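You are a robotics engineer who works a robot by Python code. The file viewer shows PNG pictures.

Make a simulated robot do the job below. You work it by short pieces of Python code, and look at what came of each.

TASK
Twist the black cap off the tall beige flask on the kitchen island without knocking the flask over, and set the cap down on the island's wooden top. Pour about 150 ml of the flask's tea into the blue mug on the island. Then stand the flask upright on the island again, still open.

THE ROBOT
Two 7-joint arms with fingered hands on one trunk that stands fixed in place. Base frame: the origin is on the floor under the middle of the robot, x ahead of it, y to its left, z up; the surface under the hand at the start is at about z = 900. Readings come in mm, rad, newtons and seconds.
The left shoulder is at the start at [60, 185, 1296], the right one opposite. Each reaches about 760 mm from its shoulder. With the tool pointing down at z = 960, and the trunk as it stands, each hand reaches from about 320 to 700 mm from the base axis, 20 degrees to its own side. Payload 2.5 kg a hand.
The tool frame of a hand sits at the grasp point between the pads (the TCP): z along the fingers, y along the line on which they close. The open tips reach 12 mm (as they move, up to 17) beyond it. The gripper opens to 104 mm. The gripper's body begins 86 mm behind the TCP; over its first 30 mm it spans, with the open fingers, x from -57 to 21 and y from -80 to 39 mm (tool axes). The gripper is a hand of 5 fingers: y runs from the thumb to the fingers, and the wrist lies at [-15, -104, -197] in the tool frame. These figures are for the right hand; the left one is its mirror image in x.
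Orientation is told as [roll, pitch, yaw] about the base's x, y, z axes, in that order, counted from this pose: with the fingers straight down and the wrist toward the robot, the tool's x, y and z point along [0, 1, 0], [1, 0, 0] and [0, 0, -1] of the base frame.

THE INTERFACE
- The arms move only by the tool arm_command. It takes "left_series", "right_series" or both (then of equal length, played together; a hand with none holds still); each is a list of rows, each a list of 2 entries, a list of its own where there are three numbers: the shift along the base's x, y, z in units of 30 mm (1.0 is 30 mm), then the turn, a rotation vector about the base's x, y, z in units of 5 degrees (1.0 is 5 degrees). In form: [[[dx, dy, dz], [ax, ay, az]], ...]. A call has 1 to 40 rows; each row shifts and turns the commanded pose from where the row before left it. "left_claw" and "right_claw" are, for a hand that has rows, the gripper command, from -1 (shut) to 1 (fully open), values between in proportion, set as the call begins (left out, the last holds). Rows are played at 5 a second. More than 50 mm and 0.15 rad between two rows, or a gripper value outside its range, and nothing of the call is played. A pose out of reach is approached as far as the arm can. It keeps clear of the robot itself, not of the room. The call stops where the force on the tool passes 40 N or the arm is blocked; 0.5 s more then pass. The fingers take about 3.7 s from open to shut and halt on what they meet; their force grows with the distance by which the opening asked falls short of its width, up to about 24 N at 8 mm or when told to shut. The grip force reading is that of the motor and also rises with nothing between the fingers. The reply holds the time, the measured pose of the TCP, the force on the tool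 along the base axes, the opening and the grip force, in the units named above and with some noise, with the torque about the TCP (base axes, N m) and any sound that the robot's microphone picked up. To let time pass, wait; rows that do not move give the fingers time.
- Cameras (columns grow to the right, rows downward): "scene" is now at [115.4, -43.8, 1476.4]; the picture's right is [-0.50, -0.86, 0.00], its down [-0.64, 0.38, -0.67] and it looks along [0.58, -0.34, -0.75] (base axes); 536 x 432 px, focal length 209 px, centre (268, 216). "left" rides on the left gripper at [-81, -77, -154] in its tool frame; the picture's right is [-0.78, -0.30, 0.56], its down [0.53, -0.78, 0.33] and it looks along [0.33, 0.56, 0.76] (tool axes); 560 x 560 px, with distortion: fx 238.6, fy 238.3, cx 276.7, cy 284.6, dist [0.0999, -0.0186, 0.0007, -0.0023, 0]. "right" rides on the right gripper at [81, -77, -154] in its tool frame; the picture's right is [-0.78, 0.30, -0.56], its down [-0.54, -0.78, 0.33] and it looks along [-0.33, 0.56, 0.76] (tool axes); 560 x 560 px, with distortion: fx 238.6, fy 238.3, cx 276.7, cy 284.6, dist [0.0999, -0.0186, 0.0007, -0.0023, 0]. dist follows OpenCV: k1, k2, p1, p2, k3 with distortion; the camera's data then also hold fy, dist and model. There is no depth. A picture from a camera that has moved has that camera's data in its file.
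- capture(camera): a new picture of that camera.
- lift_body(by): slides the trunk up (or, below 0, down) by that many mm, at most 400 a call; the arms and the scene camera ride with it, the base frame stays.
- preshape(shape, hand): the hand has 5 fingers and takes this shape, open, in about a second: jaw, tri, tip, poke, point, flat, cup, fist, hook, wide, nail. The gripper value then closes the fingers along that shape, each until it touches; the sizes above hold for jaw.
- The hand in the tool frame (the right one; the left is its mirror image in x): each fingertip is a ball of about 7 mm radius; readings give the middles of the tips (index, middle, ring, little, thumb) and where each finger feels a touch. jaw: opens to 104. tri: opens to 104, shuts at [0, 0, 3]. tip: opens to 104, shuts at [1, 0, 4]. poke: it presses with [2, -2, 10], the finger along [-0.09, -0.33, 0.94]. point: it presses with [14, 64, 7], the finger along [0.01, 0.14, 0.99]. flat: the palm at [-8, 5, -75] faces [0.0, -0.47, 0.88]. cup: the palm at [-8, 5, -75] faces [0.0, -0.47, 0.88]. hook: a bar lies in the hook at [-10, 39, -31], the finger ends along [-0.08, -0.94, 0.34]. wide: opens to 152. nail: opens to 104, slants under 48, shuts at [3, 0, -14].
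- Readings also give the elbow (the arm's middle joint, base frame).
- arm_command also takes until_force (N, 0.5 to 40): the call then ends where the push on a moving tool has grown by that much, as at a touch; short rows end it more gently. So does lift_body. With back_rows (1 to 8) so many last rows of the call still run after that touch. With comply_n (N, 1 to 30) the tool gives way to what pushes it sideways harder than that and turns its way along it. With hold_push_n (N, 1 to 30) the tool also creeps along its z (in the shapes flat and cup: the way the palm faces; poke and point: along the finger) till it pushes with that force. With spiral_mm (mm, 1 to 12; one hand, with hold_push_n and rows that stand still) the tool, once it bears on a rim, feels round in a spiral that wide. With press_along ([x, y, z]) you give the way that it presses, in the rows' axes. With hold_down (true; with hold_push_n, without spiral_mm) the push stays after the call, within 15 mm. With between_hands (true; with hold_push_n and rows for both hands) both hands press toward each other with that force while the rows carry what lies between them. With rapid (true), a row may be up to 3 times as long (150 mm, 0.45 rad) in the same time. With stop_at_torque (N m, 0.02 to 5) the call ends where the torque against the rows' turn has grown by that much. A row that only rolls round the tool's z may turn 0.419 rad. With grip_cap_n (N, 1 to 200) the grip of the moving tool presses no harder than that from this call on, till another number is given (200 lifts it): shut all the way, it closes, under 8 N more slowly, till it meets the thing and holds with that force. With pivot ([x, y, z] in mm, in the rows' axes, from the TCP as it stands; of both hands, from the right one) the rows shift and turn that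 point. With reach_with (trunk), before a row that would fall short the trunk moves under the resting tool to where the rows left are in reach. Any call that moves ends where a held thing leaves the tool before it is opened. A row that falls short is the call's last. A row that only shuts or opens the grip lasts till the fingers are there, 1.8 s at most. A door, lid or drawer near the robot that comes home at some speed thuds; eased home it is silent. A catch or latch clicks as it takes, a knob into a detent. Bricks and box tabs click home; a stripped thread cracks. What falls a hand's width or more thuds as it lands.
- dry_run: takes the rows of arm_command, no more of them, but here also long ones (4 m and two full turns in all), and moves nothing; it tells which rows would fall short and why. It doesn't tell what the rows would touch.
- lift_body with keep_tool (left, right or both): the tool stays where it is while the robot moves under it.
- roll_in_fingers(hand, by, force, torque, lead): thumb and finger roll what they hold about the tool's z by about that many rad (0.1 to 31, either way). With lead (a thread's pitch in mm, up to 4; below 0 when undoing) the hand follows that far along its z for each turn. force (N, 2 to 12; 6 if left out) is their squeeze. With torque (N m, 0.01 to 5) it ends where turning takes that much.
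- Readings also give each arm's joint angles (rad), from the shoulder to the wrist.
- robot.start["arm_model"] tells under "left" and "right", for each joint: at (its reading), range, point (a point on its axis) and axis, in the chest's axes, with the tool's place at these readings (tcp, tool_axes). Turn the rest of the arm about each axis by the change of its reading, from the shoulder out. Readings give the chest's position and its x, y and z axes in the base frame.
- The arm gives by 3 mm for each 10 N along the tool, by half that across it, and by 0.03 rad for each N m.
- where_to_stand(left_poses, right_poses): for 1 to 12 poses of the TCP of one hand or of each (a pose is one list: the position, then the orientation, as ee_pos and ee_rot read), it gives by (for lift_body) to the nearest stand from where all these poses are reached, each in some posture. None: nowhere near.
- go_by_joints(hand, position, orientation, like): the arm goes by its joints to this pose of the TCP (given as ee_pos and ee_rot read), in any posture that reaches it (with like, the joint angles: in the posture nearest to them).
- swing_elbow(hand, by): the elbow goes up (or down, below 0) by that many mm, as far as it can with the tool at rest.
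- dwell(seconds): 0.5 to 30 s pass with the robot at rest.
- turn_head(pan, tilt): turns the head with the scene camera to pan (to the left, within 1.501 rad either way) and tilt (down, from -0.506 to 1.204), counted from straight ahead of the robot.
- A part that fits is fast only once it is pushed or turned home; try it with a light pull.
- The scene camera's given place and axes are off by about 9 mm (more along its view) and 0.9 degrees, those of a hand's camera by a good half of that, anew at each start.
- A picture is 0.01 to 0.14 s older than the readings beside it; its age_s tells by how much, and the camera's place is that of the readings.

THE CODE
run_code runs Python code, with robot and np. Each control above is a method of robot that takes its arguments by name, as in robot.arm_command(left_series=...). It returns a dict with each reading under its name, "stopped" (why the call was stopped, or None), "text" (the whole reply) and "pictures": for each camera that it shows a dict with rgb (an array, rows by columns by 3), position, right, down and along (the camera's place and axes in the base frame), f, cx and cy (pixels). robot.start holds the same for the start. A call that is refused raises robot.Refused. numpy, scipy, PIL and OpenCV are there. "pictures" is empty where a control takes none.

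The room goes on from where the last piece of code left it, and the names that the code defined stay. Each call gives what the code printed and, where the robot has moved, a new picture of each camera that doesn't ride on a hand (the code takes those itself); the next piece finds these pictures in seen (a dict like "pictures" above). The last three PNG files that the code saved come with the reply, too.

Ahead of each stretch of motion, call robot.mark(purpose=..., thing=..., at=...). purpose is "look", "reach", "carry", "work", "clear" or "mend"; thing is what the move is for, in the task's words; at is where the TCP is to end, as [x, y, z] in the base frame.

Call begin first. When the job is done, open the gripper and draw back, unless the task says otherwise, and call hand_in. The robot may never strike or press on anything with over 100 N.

Request:
begin()

```text
The code runs in /workdir/runs/start0.
t: 0.0
left_ee_pos: [470.1, -38.8, 1313.6]
left_ee_rot: [-0.002, 0.002, -0.001]
left_force: [0.4, 0.5, 0.3]
left_torque: [-0.01, 0.0, -0.01]
left_gripper_width: 103.6
left_grasp_force: 0.0
left_shape: jaw
left_fingertips: [[-6.3, 57.9, 3.5], [10.8, 59.1, 4.1], [28.7, 59.6, 0.1], [42.8, 57.0, -19.3], [0.1, -59.6, 1.6]]
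left_joint angles: [1.979, 0.157, -1.293, 1.419, -1.843, 1.766, -1.939]
left_elbow: [304.2, 206.5, 1409.7]
right_ee_pos: [300.6, -437.4, 1320.9]
right_ee_rot: [0.001, -0.002, -0.001]
right_force: [-0.1, -0.4, 0.7]
right_torque: [0.02, -0.02, -0.01]
right_gripper_width: 103.5
right_grasp_force: 0.0
right_shape: jaw
right_fingertips: [[6.8, 57.7, 3.6], [-11.1, 59.5, 3.8], [-27.1, 59.4, 0.9], [-42.8, 57.0, -18.2], [0.5, -58.4, 2.1]]
right_joint angles: [0.143, 1.478, 0.93, 1.735, 1.557, -2.004, 0.098]
right_elbow: [70.6, -453.6, 1290.9]
trunk travel left (down, up): [-691.0, 249.0]
chest position: [-0.9, -0.5, 1297.7]
chest axes: [[1.0, 0.0, 0.0], [0.0, 1.0, 0.0], [0.0, 0.0, 1.0]]
head pan, tilt: [-0.527, 0.841]
at 0 s; pictures: scene
```

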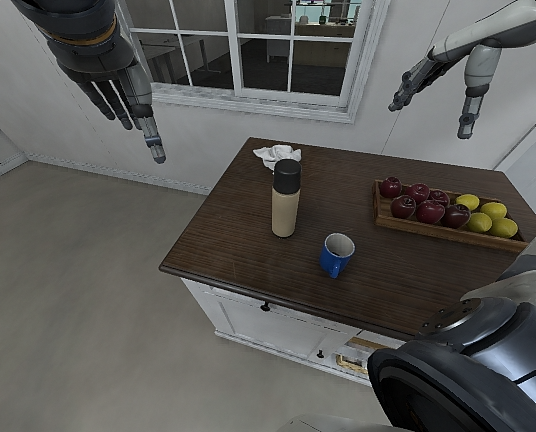

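```python
from PIL import Image
import cv2, json
S=robot.start
for k,v in S.items():
    if k not in('pictures','text'): print(k,v)
for c,p in S['pictures'].items():
    print(c,{k:v for k,v in p.items() if k!='rgb'})
def save(p,name,scale=2,crop=None):
    a=p['rgb'] if isinstance(p,dict) else p
    if crop: a=a[crop[1]:crop[3],crop[0]:crop[2]]
    im=Image.fromarray(np.asarray(a,dtype=np.uint8)); im=im.resize((int(im.width*scale),int(im.height*scale)),Image.BICUBIC); im.save(name)
P0={}
for c in ['scene','left','right']:
    r=robot.capture(camera=c); P0[c]=r['pictures'][c]
    print(c,{k:v for k,v in P0[c].items() if k!='rgb'})
save(P0['scene'],'s.png',6,(230,130,390,290)); save(P0['left'],'l.png',2); save(P0['right'],'r.png',2)
```

```text
stopped None
t 0.0
left_ee_pos [470.1, -38.8, 1313.6]
left_ee_rot [-0.002, 0.002, -0.001]
left_force [0.4, 0.5, 0.3]
left_torque [-0.01, 0.0, -0.01]
left_gripper_width 103.6
left_grasp_force 0.0
left_shape jaw
left_fingertips [[-6.3, 57.9, 3.5], [10.8, 59.1, 4.1], [28.7, 59.6, 0.1], [42.8, 57.0, -19.3], [0.1, -59.6, 1.6]]
left_joint angles [1.979, 0.157, -1.293, 1.419, -1.843, 1.766, -1.939]
left_elbow [304.2, 206.5, 1409.7]
right_ee_pos [300.6, -437.4, 1320.9]
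right_ee_rot [0.001, -0.002, -0.001]
right_force [-0.1, -0.4, 0.7]
right_torque [0.02, -0.02, -0.01]
right_gripper_width 103.5
right_grasp_force 0.0
right_shape jaw
right_fingertips [[6.8, 57.7, 3.6], [-11.1, 59.5, 3.8], [-27.1, 59.4, 0.9], [-42.8, 57.0, -18.2], [0.5, -58.4, 2.1]]
right_joint angles [0.143, 1.478, 0.93, 1.735, 1.557, -2.004, 0.098]
right_elbow [70.6, -453.6, 1290.9]
trunk travel left (down, up) [-691.0, 249.0]
chest position [-0.9, -0.5, 1297.7]
chest axes [[1.0, 0.0, 0.0], [0.0, 1.0, 0.0], [0.0, 0.0, 1.0]]
head pan, tilt [-0.527, 0.841]
arm_model {'left': {'at': [1.9792, 0.1576, -1.29242, 1.41895, -1.84377, 1.76592, -1.93958], 'range': [[-1.15192, 2.96706], [-0.40143, 2.56563], [-2.56563, 2.56563], [0.03491, 2.51327], [-2.86234, 2.86234], [-2.00713, 2.00713], [-3.00197, 3.00197]], 'point': [[60.0, 126.2, 0.0], [60.0, 185.0, 0.0], [133.4, 197.7, 31.8], [305.3, 208.4, 112.1], [336.9, 138.2, 149.6], [366.3, -23.5, 214.6], [399.4, -23.5, 170.7]], 'axis': [[0.0, -1.0, 0.0], [-0.3972, 0.0, 0.9177], [-0.9064, -0.157, -0.3922], [0.4215, -0.2713, -0.8653], [-0.1662, 0.9149, -0.3678], [0.7449, 0.3609, 0.5612], [-0.6017, -0.0001, 0.7987]], 'slides': [False, False, False, False, False, False, False], 'tcp': [470.7, -38.5, 17.3], 'tool_axes': [[-0.0004, 1.0, -0.0001], [1.0, 0.0004, -0.0001], [-0.0001, -0.0001, -1.0]]}, 'right': {'at': [0.14347, 1.47794, 0.93009, 1.73416, 1.55614, -2.00381, 0.09756], 'range': [[-1.15192, 2.96706], [-0.40143, 2.56563], [-2.56563, 2.56563], [0.03491, 2.51327], [-2.86234, 2.86234], [-2.00713, 2.00713], [-3.00197, 3.00197]], 'point': [[60.0, -126.2, 0.0], [60.0, -185.0, 0.0], [61.1, -265.7, -7.4], [73.1, -455.3, -7.3], [114.0, -467.9, 66.9], [196.9, -452.2, 222.2], [230.0, -452.2, 178.3]], 'axis': [[0.0, -1.0, 0.0], [-0.9897, 0.0, -0.1429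], [0.0133, -0.9957, -0.0918], [-0.8785, -0.0554, 0.4745], [0.469, 0.0887, 0.8787], [0.0779, -0.9952, 0.0589], [0.6017, -0.0002, -0.7987]], 'slides': [False, False, False, False, False, False, False], 'tcp': [301.3, -437.2, 25.0], 'tool_axes': [[-0.0001, 1.0, -0.0003], [1.0, 0.0001, -0.0001], [-0.0001, -0.0003, -1.0]]}}
scene {'position': array([ 115.4,  -43.8, 1476.4]), 'right': array([-0.5035, -0.864 ,  0.    ]), 'down': array([-0.6438,  0.3752, -0.6669]), 'along': array([ 0.5762, -0.3358, -0.7451]), 'f': 209.3, 'cx': 268.0, 'cy': 216.0, 'age_s': 0.037}
right {'position': array([ 222.8, -356.2, 1474.1]), 'right': array([ 0.2968, -0.776 ,  0.5565]), 'down': array([-0.7764, -0.5354, -0.3326]), 'along': array([ 0.556 , -0.3334, -0.7614]), 'f': 238.6, 'cx': 276.7, 'cy': 284.6, 'fy': 238.3, 'dist': array([ 0.0999, -0.0186,  0.0007, -0.0023,  0.    ]), 'model': 'radial', 'age_s': 0.036}
left {'position': array([ 393.7, -119.7, 1467.3]), 'right': array([-0.2963, -0.7756, -0.5574]), 'down': array([-0.7771,  0.5351, -0.3314]), 'along': array([ 0.5552,  0.3349, -0.7613]), 'f': 238.6, 'cx': 276.7, 'cy': 284.6, 'fy': 238.3, 'dist': array([ 0.0999, -0.0186,  0.0007, -0.0023,  0.    ]), 'model': 'radial', 'age_s': 0.018}
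scene {'position': array([ 115.4,  -43.8, 1476.4]), 'right': array([-0.5035, -0.864 ,  0.    ]), 'down': array([-0.6438,  0.3752, -0.6669]), 'along': array([ 0.5762, -0.3358, -0.7451]), 'f': 209.3, 'cx': 268.0, 'cy': 216.0, 'age_s': 0.037}
left {'position': array([ 393.7, -119.7, 1467.3]), 'right': array([-0.2963, -0.7756, -0.5574]), 'down': array([-0.7771,  0.5351, -0.3314]), 'along': array([ 0.5552,  0.3349, -0.7613]), 'f': 238.6, 'cx': 276.7, 'cy': 284.6, 'fy': 238.3, 'dist': array([ 0.0999, -0.0186,  0.0007, -0.0023,  0.    ]), 'model': 'radial', 'age_s': 0.018}
right {'position': array([ 222.8, -356.2, 1474.1]), 'right': array([ 0.2968, -0.776 ,  0.5565]), 'down': array([-0.7764, -0.5354, -0.3326]), 'along': array([ 0.556 , -0.3334, -0.7614]), 'f': 238.6, 'cx': 276.7, 'cy': 284.6, 'fy': 238.3, 'dist': array([ 0.0999, -0.0186,  0.0007, -0.0023,  0.    ]), 'model': 'radial', 'age_s': 0.036}
at 0 s; pictures: s.png, l.png, r.png
```

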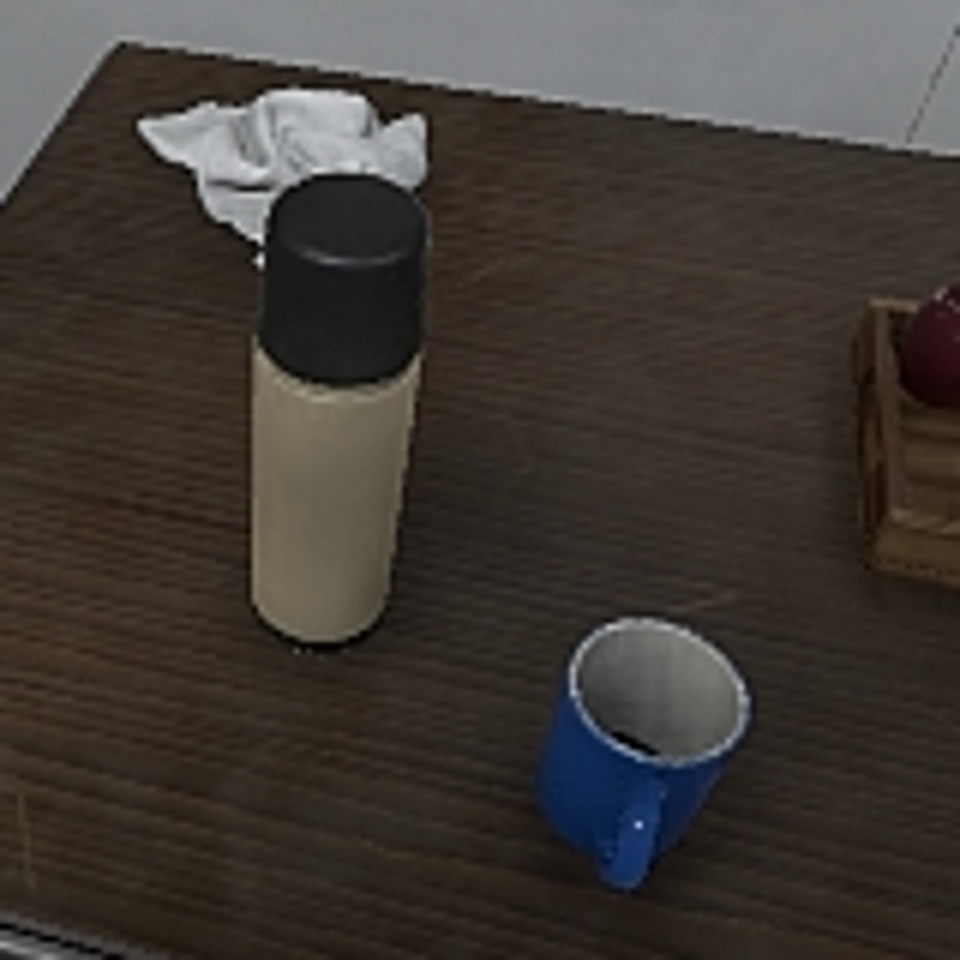

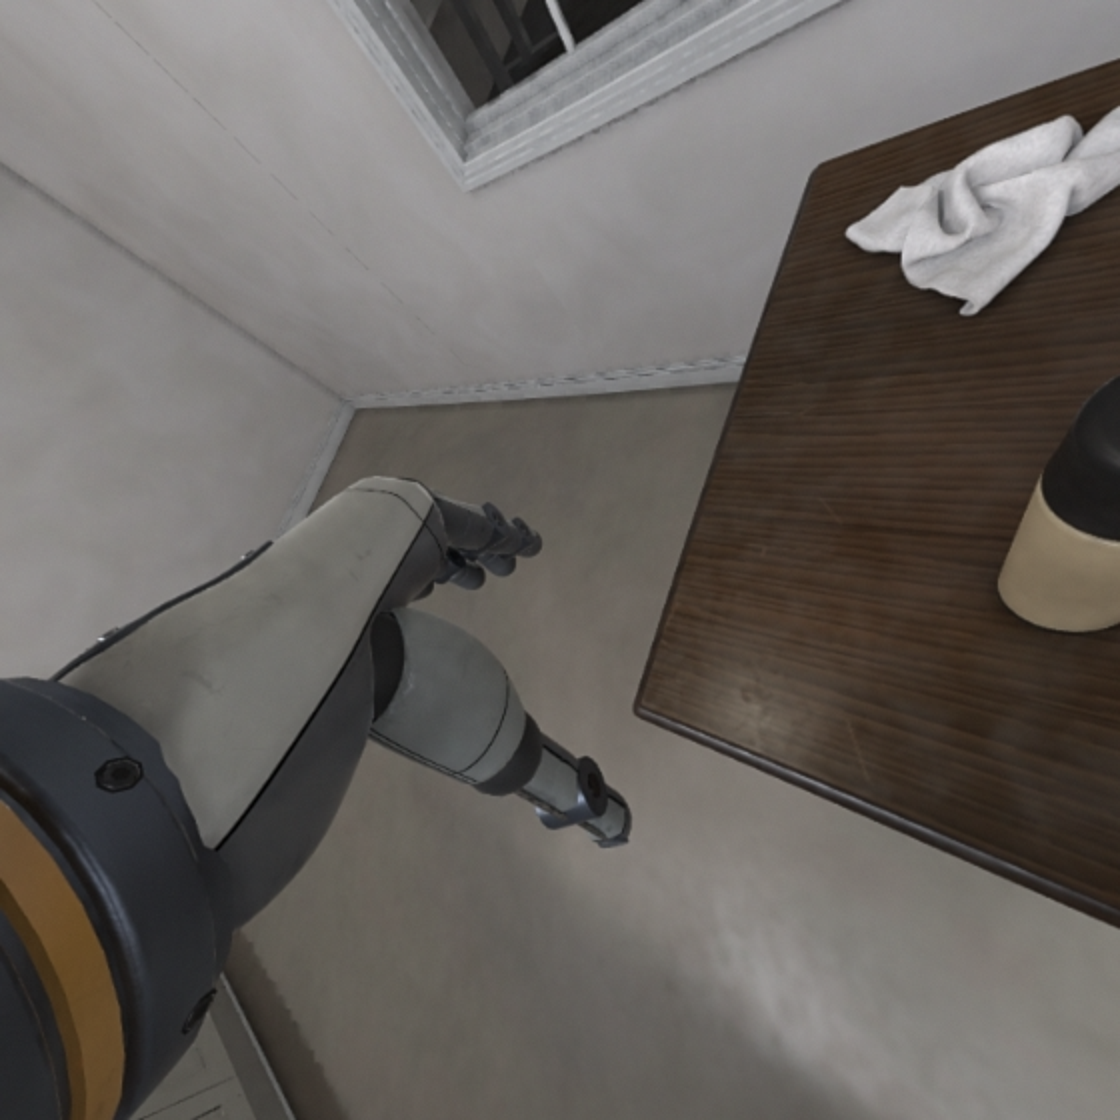

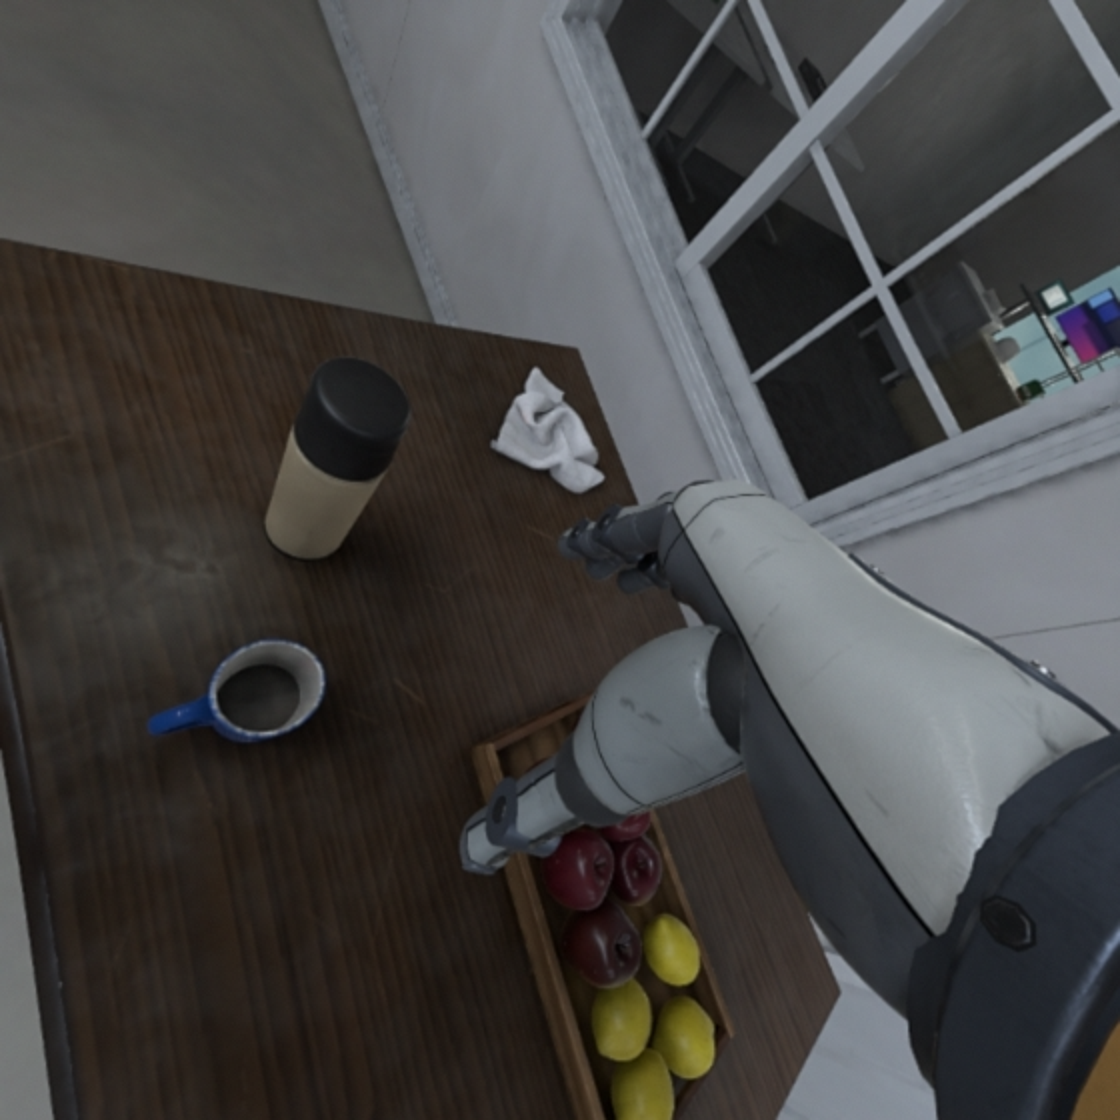

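```python
from scipy.spatial.transform import Rotation as Rot
from scipy.optimize import least_squares
np.set_printoptions(precision=3,suppress=True,linewidth=160)
def cap(c,n=1):
    ps=[robot.capture(camera=c)['pictures'][c] for _ in range(n)]
    p=dict(ps[-1]); p['rgb']=np.clip(np.mean([q['rgb'].astype(float) for q in ps],0)+.5,0,255).astype(np.uint8); return p
def KD(p):
    K=np.array([[p['f'],0,p['cx']],[0,p.get('fy',p['f']),p['cy']],[0,0,1.]]); D=np.array(p.get('dist',np.zeros(5)),float); return K,D
def CR(p): return np.array([p['right'],p['down'],p['along']],float)
def ray(p,u,v):
    K,D=KD(p); x=cv2.undistortPointsIter(np.array([[[u,v]]],float),K,D,None,None,(3,100,1e-9))[0,0]
    d=CR(p).T@np.array([x[0],x[1],1]); return np.array(p['position'],float),d/np.linalg.norm(d)
def proj(p,X):
    X=np.atleast_2d(X).astype(float); K,D=KD(p); Xc=(X-p['position'])@CR(p).T
    return cv2.projectPoints(Xc.reshape(-1,1,3),np.zeros(3),np.zeros(3),K,D)[0].reshape(-1,2)
def onz(p,u,v,z):
    o,d=ray(p,u,v); return o+d*(z-o[2])/d[2]
def tri(*obs):
    A=np.zeros((3,3));b=np.zeros(3);rs=[]
    for p,u,v in obs:
        o,d=ray(p,u,v);M=np.eye(3)-np.outer(d,d);A+=M;b+=M@o;rs.append((M,o))
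    X=np.linalg.solve(A,b); return X,[round(float(np.linalg.norm(M@(X-o))),1) for M,o in rs]
def gam(p,g=0.6):
    return (255*(p['rgb']/255.)**g).astype(np.uint8)
for c in P0: P0[c]=cap(c,8)
s,l,r=P0['scene'],P0['left'],P0['right']
print('far corner',tri((s,250,137.3),(l,409.5,82.5),(r,289,174.5)))
print('near corner',tri((s,159.5,267),(l,318,354)))
print('cloth tip',tri((s,253,150.7),(l,423,117),(r,268,184)))
print('cap top',tri((s,230+348/6,130+218/6),(r,180.5,199)))
print('mug top',tri((s,230+658/6,130+691/6),(r,133.5,345)))
print('tray corner',tri((s,230+872/6,130+302/6),(r,237,373)))
save(gam(r),'r1.png',8,(110,165,230,295)); save(gam(r),'r2.png',10,(65,305,175,385)); save(gam(s),'s.png',2.5)
```

```text
far corner (array([1092.658, -479.295,  921.416]), [19.2, 18.4, 3.5])
near corner (array([564.255,  94.301, 881.466]), [4.9, 4.9])
cloth tip (array([ 948.705, -426.239,  931.386]), [16.4, 15.7, 4.0])
cap top (array([ 464.681, -302.635, 1177.735]), [1.9, 1.9])
mug top (array([ 295.264, -364.303, 1011.341]), [5.6, 5.6])
tray corner (array([ 314.008, -478.989, 1156.29 ]), [19.8, 19.8])
at 0 s; pictures: r1.png, r2.png, s.png
```

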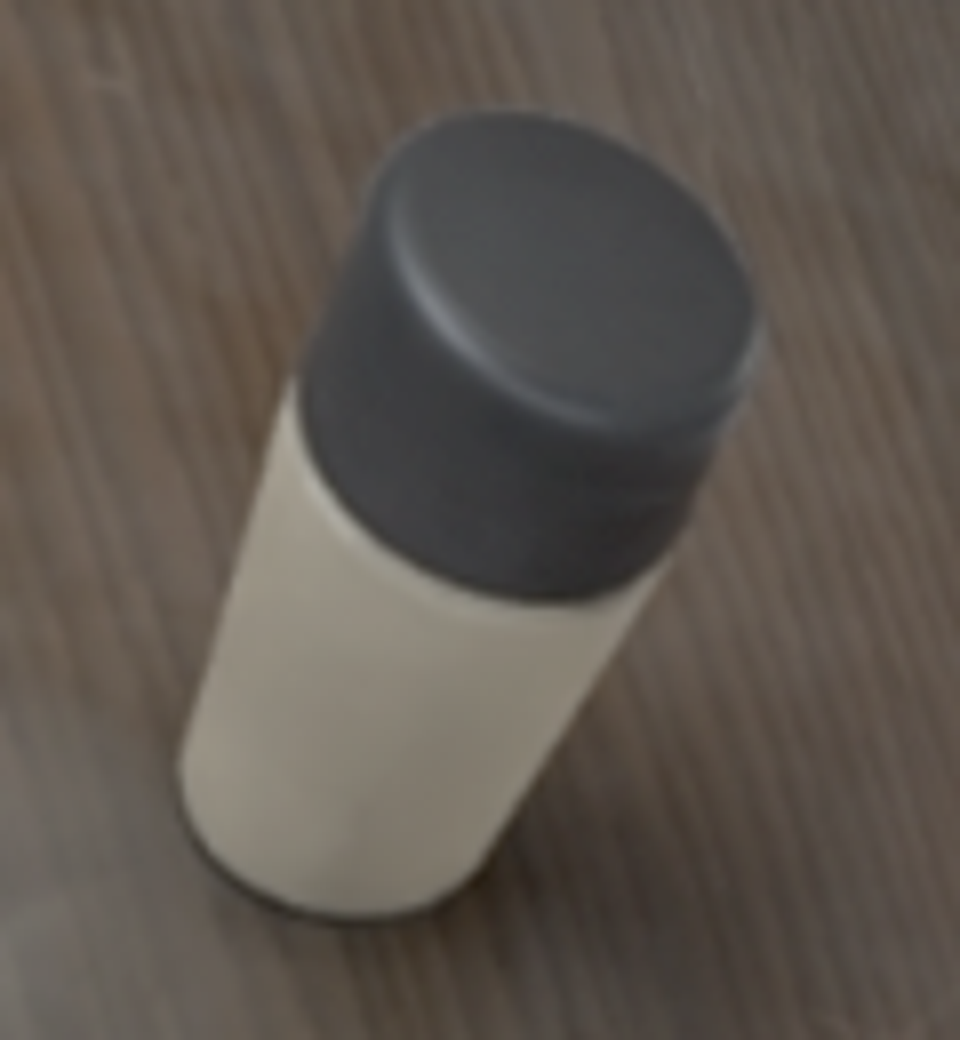

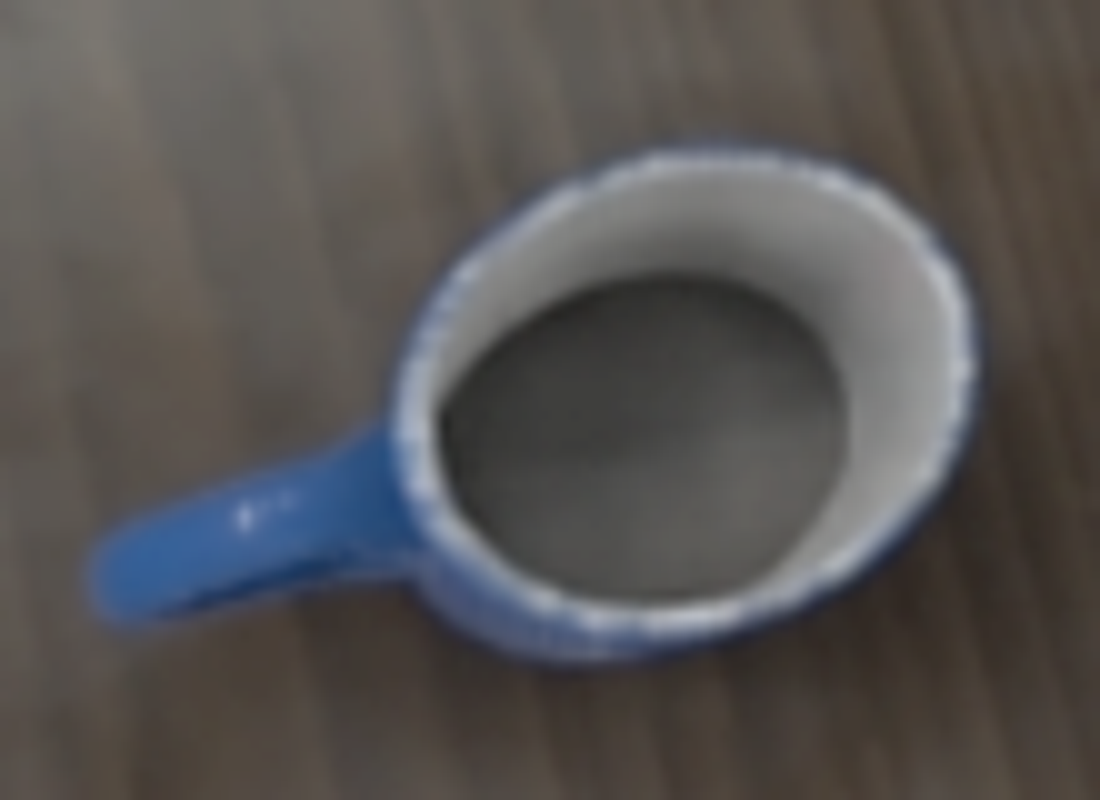

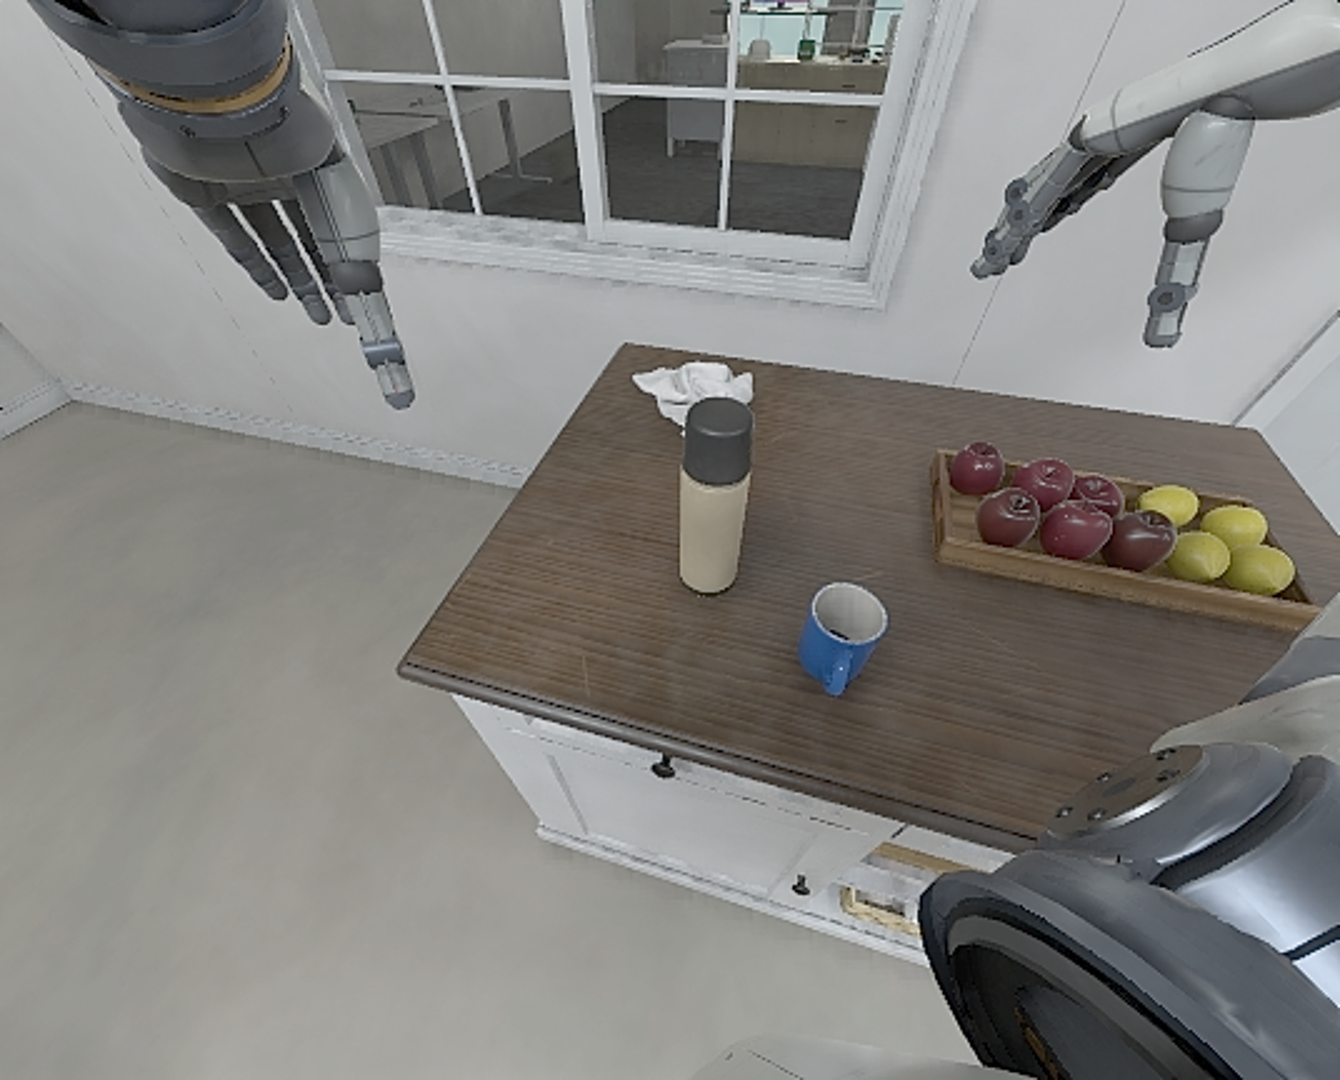

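```python
def ortho(p,z,x0=0,x1=1250,y0=-1100,y1=200,res=1.25):
    xs=np.arange(x1,x0,-res); ys=np.arange(y1,y0,-res)
    Y,X=np.meshgrid(ys,xs); P=np.stack([X,Y,np.full_like(X,z)],-1).reshape(-1,3)
    Xc=(P-p['position'])@CR(p).T; K,D=KD(p)
    x=Xc[:,0]/Xc[:,2];y=Xc[:,1]/Xc[:,2];r2=x*x+y*y
    f=1+D[0]*r2+D[1]*r2*r2
    u=K[0,0]*(x*f+2*D[2]*x*y+D[3]*(r2+2*x*x))+K[0,2]; v=K[1,1]*(y*f+D[2]*(r2+2*y*y)+2*D[3]*x*y)+K[1,2]
    bad=(Xc[:,2]<1)|(r2>3.5); u[bad]=-10
    return cv2.remap(gam(p),u.reshape(X.shape).astype(np.float32),v.reshape(X.shape).astype(np.float32),cv2.INTER_CUBIC)
for c in P0: save(ortho(P0[c],900),'o_%s.png'%c,1)
```

```text
at 0 s; pictures: o_scene.png, o_left.png, o_right.png
```

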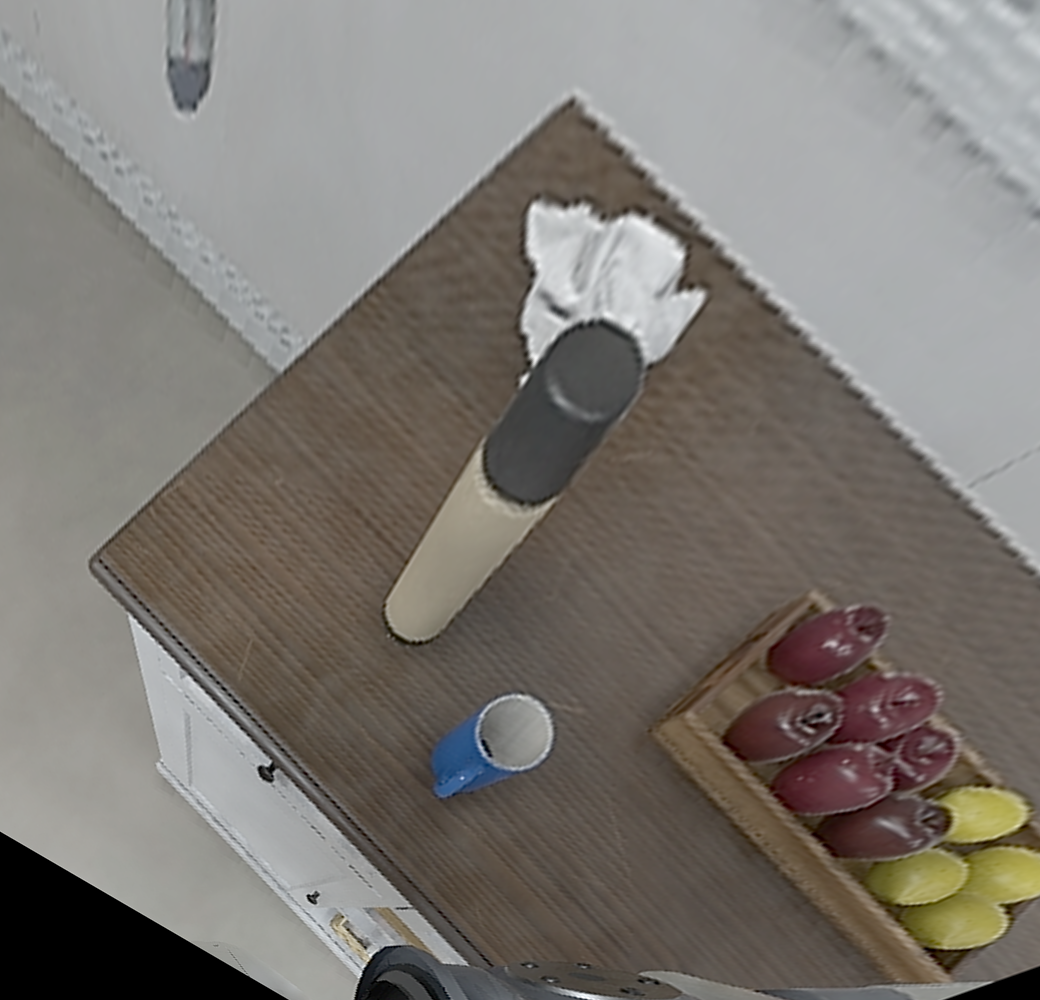

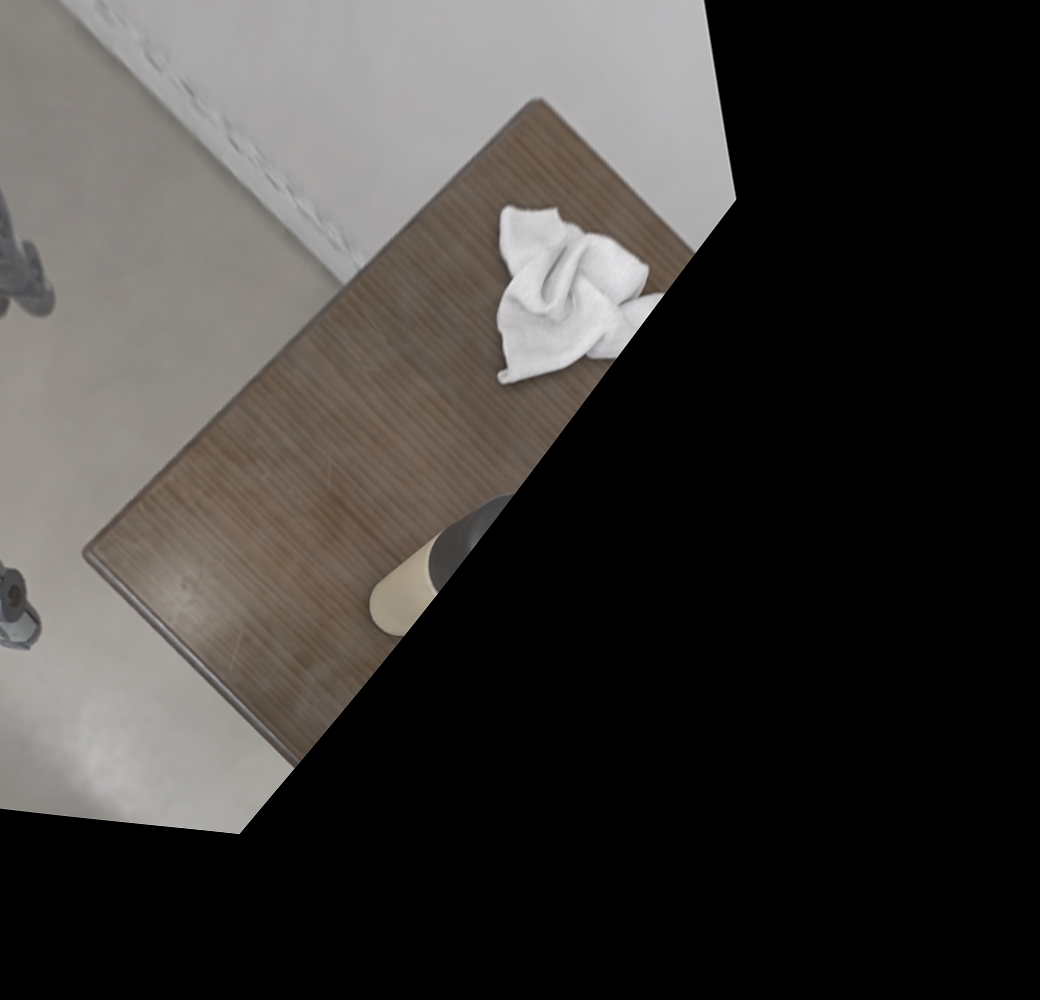

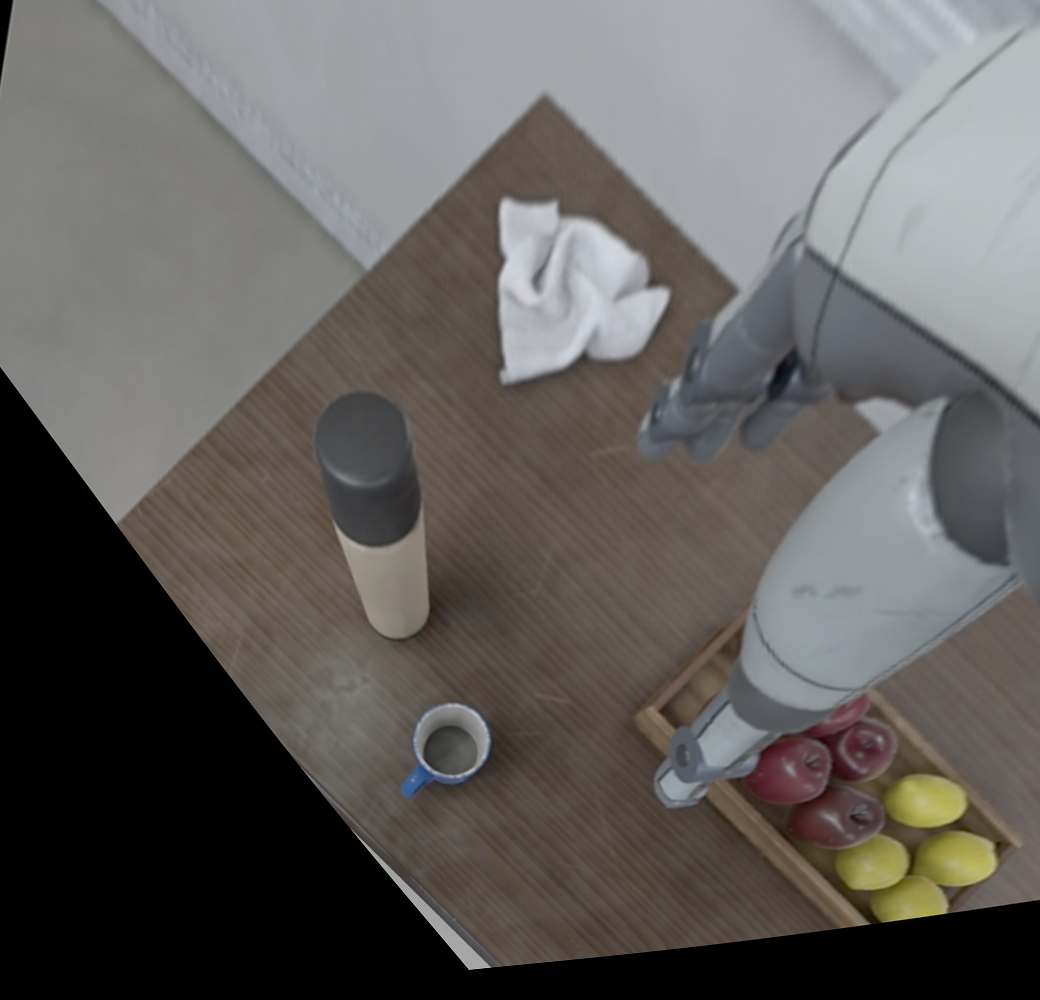

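```python
def o2w(u,v,z=900): return np.array([1250-1.25*v,200-1.25*u,z])
O={c:cv2.cvtColor(ortho(P0[c],900),cv2.COLOR_RGB2GRAY).astype(np.float32) for c in P0}
OH={c:cv2.GaussianBlur(O[c],(0,0),1.6)-cv2.GaussianBlur(O[c],(0,0),8) for c in O}
def match(a,b,u,v,h=28,sr=40):
    T=OH[a][v-h:v+h,u-h:u+h]; I=OH[b][v-h-sr:v+h+sr,u-h-sr:u+h+sr]
    m=cv2.matchTemplate(I,T,cv2.TM_CCOEFF_NORMED); _,mx,_,loc=cv2.minMaxLoc(m)
    return u+loc[0]-sr,v+loc[1]-sr,round(mx,2)
for (u,v) in [(545,100),(615,452),(550,698),(255,640),(270,478),(595,830),(540,570),(440,290),(200,520),(480,860),(600,900),(300,560),(640,716)]:
    print((u,v),'scene',match('right','scene',u,v,24),'left',match('right','left',u,v,24))
print(match('left','scene',90,552,24))
save(gam(s),'s1.png',10,(260,150,315,245)); save(gam(s),'s2.png',14,(312,226,362,284)); save(gam(l),'l1.png',7,(485,180,560,325))
```

```text
(545, 100) scene (570, 103, 0.88) left (537, 101, 0.91)
(615, 452) scene (636, 459, 0.63) left (642, 446, 0.9)
(550, 698) scene (517, 660, 0.43) left (510, 658, 0.0)
(255, 640) scene (266, 643, 0.87) left (256, 635, 0.93)
(270, 478) scene (285, 480, 0.84) left (271, 475, 0.98)
(595, 830) scene (608, 843, 0.87) left (555, 790, 0.0)
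(540, 570) scene (557, 577, 0.86) left (557, 560, 0.96)
(440, 290) scene (420, 322, 0.51) left (439, 291, 0.89)
(200, 520) scene (214, 522, 0.94) left (202, 516, 0.96)
(480, 860) scene (490, 872, 0.89) left (440, 820, 0.0)
(600, 900) scene (612, 915, 0.95) left (560, 860, 0.0)
(300, 560) scene (313, 563, 0.87) left (300, 556, 0.97)
(640, 716) scene (660, 732, 0.64) left (600, 676, 0.0)
(96, 563, 0.83)
at 0 s; pictures: s1.png, s2.png, l1.png
```

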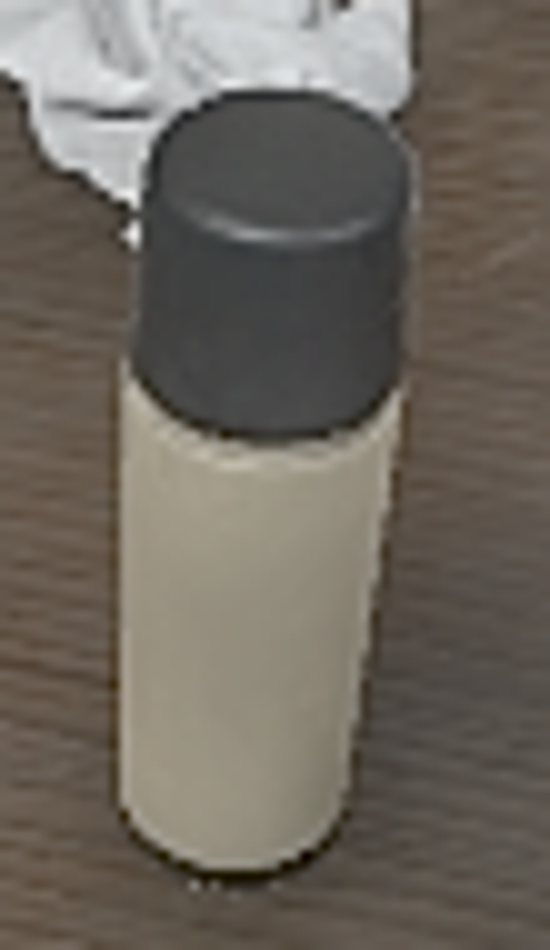

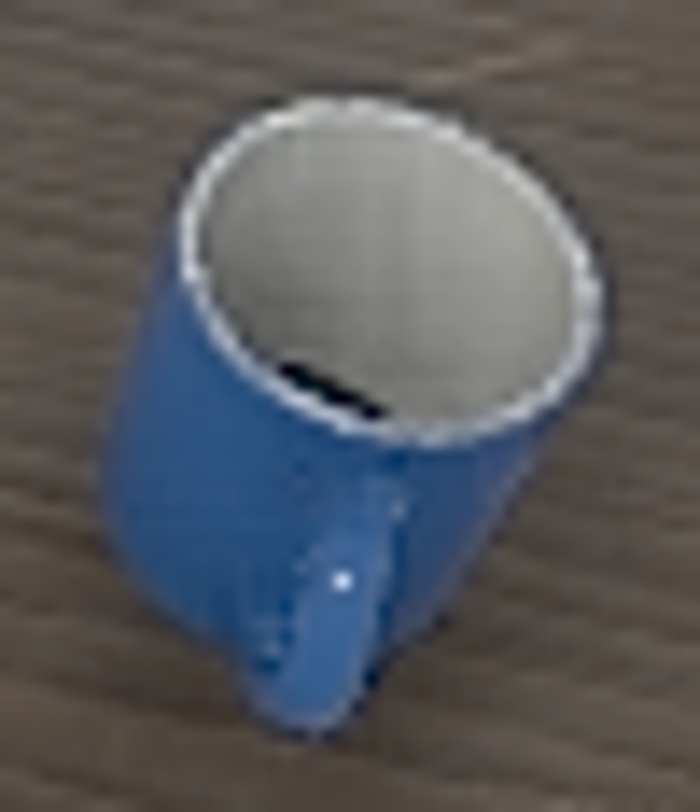

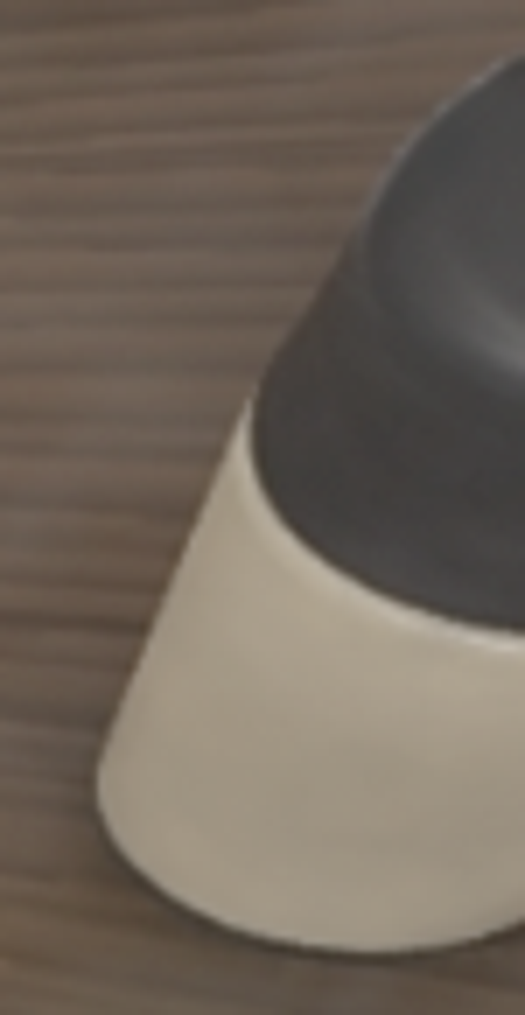

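```python
def adj(p,e):
    q=dict(p); R=CR(p); q['position']=np.array(p['position'])+R.T@e[:3]
    Rn=Rot.from_rotvec(np.radians(e[3:6])).as_matrix()@R
    q['right'],q['down'],q['along']=Rn; return q
def Z(pts,sc,x0,y0): return np.array([[x0+u/sc-0.5,y0+v/sc-0.5] for u,v in pts])
def nrm(p,uv):
    K,D=KD(p); x=cv2.undistortPointsIter(np.array(uv,float).reshape(-1,1,2),K,D,None,None,(3,100,1e-9)).reshape(-1,2)
    return np.c_[x,np.ones(len(x))]
def hit(p,n,z):
    d=n@CR(p); o=np.array(p['position']); return o+d*((z-o[2])/d[:,2])[:,None]
def circ_res(p,n,c,r,z):
    H=hit(p,n,z); v=H[:,:2]-c; Q=np.c_[c+r*v/np.linalg.norm(v,axis=1)[:,None],np.full(len(v),z)]
    t=np.c_[-v[:,1],v[:,0],np.zeros(len(v))]; t/=np.linalg.norm(t,axis=1)[:,None]
    d=n@CR(p); d/=np.linalg.norm(d,axis=1)[:,None]; w=np.cross(t,d); w/=np.linalg.norm(w,axis=1)[:,None]
    return np.sum((Q-p['position'])*w,1)/np.linalg.norm(Q-p['position'],axis=1)*p['f']
def side_res(p,n,c,r):
    d=(n@CR(p)); dh=d[:,:2]/np.linalg.norm(d[:,:2],axis=1)[:,None]; v=c-np.array(p['position'])[:2]
    dist=np.abs(dh[:,0]*v[1]-dh[:,1]*v[0]); L=np.linalg.norm(v)*np.linalg.norm(d,axis=1)/np.linalg.norm(d[:,:2],axis=1)
    return (dist-r)/L*p['f']
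M=[]
for (u,v) in [(545,100),(615,452),(255,640),(270,478),(595,830),(540,570),(200,520),(480,860),(600,900),(300,560)]:
    a,b,_=match('right','scene',u,v,24); M.append((('right',r),nrm(r,proj(r,o2w(u,v))),('scene',s),nrm(s,proj(s,o2w(a,b)))))
for (u,v) in [(255,640),(270,478),(440,290),(200,520),(300,560),(400,400-70),(560,160)]:
    a,b,q=match('right','left',u,v,24,15); print((u,v),a,b,q); M.append((('right',r),nrm(r,proj(r,o2w(u,v))),('left',l),nrm(l,proj(l,o2w(a,b)))))
OBS=[
 ('right',r,'base',Z([(183,790),(215,850),(280,900),(360,917),(430,903),(475,870)],8,110,165)),
 ('right',r,'capb',Z([(298,400),(315,465),(380,540),(460,588),(550,604),(620,592),(665,560)],8,110,165)),
 ('right',r,'capt',Z([(385,165),(440,120),(510,110),(600,133),(690,190),(745,265),(762,330)],8,110,165)),
 ('right',r,'side',Z([(275,440),(235,580),(195,715),(635,630),(565,737),(505,828)],8,110,165)),
 ('scene',s,'base',Z([(125,815),(165,855),(230,871),(295,857),(335,820)],10,260,150)),
 ('scene',s,'capb',Z([(135,372),(185,422),(270,443),(350,425),(395,385)],10,260,150)),
 ('scene',s,'capt',Z([(155,145),(205,102),(275,88),(350,105),(403,150)],10,260,150)),
 ('scene',s,'side',Z([(120,420),(120,600),(120,760),(395,440),(373,600),(352,760)],10,260,150)),
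 ('left',l,'base',Z([(98,800),(130,865),(200,917),(290,946),(380,952),(470,943)],7,485,180)),
 ('left',l,'capb',Z([(252,430),(275,505),(340,568),(430,612),(510,630)],7,485,180)),
 ('left',l,'capt',Z([(385,175),(440,108),(510,60)],7,485,180)),
 ('left',l,'side',Z([(230,440),(170,585),(112,725)],7,485,180)),
 ('right',r,'rim',Z([(408,420),(440,315),(530,218),(660,160),(770,160),(880,200),(950,290),(962,380),(920,480),(820,575),(700,620),(590,620),(490,570),(425,495)],10,65,305)),
 ('scene',s,'rim',Z([(190,240),(215,160),(280,115),(350,107),(450,130),(540,200),(590,290),(570,370),(510,418),(430,437),(330,415),(240,355)],14,312,226)),
 ('right',r,'floor',Z([(450,400),(510,325),(590,285),(680,272),(770,295),(830,350),(848,420),(830,500),(780,575)],10,65,305)),
 ('scene',s,'floor',Z([(290,362),(340,378),(385,408)],14,312,226)),
 ('scene',s,'mside',Z([(160,270),(130,370),(108,450),(545,440),(490,530),(450,595)],14,312,226)),
]
names=['zt','fx','fy','fr','zb','cbr','cbz','ctr','ctz','mx','my','mr','mz','flr','flz','mor']
x0=np.r_[np.zeros(18),900,490,-297,37,3,35,1100,33,1160,312,-362,39,995,36,8,41]
def unpack(x): return {'scene':x[:6],'left':x[6:12],'right':x[12:18]},dict(zip(names,x[18:]))
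def resid(x):
    E,g=unpack(x); out=[E['scene']/np.array([5,5,8,.6,.6,.6]),E['left']/np.array([3,3,4,.33,.33,.33]),E['right']/np.array([3,3,4,.33,.33,.33]),[(g['zt']-900)/5,(g['zb']-3)/2,(g['flz']-8)/4]]
    for (ca,pa),na,(cb,pb),nb in M:
        A=adj(pa,E[ca]);B=adj(pb,E[cb]); H=hit(A,na,g['zt']); Xc=(H-B['position'])@CR(B).T
        out.append(((Xc[:,:2]/Xc[:,2:]-nb[:,:2])*B['f']/0.7).ravel())
    fc=np.array([g['fx'],g['fy']]);mc=np.array([g['mx'],g['my']])
    for c,p,k,uv in OBS:
        A=adj(p,E[c]); n=nrm(p,uv)
        if k=='base': e=circ_res(A,n,fc,g['fr'],g['zt']+g['zb'])
        if k=='capb': e=circ_res(A,n,fc,g['cbr'],g['cbz'])
        if k=='capt': e=circ_res(A,n,fc,g['ctr'],g['ctz'])
        if k=='side': e=side_res(A,n,fc,g['fr'])
        if k=='rim': e=circ_res(A,n,mc,g['mr'],g['mz'])
        if k=='floor': e=circ_res(A,n,mc,g['flr'],g['zt']+g['flz'])
        if k=='mside': e=side_res(A,n,mc,g['mor'])
        out.append(e/0.6)
    return np.concatenate(out)
def solve():
    global E,G,sol
    sol=least_squares(resid,x0,loss='soft_l1',f_scale=2); E,G=unpack(sol.x)
    sd=np.sqrt(np.diag(np.linalg.inv(sol.jac.T@sol.jac)))
    print(E); print({k:(round(float(v),1),round(float(d),1)) for (k,v),d in zip(G.items(),sd[18:])}); print('rms',np.sqrt(np.mean(sol.fun**2)),np.abs(sol.fun).max())
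solve()
R0=np.array([[0,1,0],[1,0,0],[0,0,-1.]]).T
def toR(rpy): return Rot.from_euler('xyz',rpy).as_matrix()@R0
def toRPY(R): return Rot.from_matrix(R@R0.T).as_euler('xyz')
for h in ['left','right']:
    T=np.array(S[h+'_fingertips'])@toR(S[h+'_ee_rot']).T+S[h+'_ee_pos']
    print(h,(proj(s,T)+.5)*2.5,(proj(adj(s,E['scene']),T)+.5)*2.5)
```

```text
(255, 640) 256 635 0.93
(270, 478) 271 475 0.98
(440, 290) 439 291 0.89
(200, 520) 202 516 0.96
(300, 560) 300 556 0.97
(400, 330) 399 330 0.95
(560, 160) 555 161 0.89
{'scene': array([-3.242,  3.033, 12.202, -0.037,  0.857,  0.657]), 'left': array([-0.174,  2.047, -5.604, -0.154, -0.361, -0.031]), 'right': array([ 1.98 , -1.279,  2.28 ,  0.337, -0.087,  0.061])}
{'zt': (899.4, 4.5), 'fx': (487.9, 3.3), 'fy': (-302.9, 2.6), 'fr': (38.5, 0.5), 'zb': (7.5, 2.1), 'cbr': (37.5, 0.8), 'cbz': (1096.4, 3.6), 'ctr': (33.8, 0.8), 'ctz': (1156.0, 3.2), 'mx': (308.8, 2.9), 'my': (-366.2, 2.7), 'mr': (37.9, 0.4), 'mz': (992.6, 4.1), 'flr': (33.8, 0.7), 'flz': (6.7, 2.4), 'mor': (38.7, 0.9)}
rms 0.47059885935671203 2.254971373365133
left [[372.829 317.084]
 [346.508 323.083]
 [314.848 323.271]
 [274.996 300.031]
 [395.798 399.976]] [[380.432 303.739]
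 [353.528 309.601]
 [321.2   309.323]
 [280.496 284.459]
 [401.637 386.502]]
right [[ 956.821  277.806]
 [ 970.898  272.386]
 [ 986.754  264.212]
 [1015.127  233.864]
 [1118.547  340.224]] [[ 984.158  266.57 ]
 [ 998.737  261.224]
 [1015.375  252.878]
 [1046.01   220.979]
 [1158.288  330.181]]
at 0 s; pictures: none, as the robot has not moved
```

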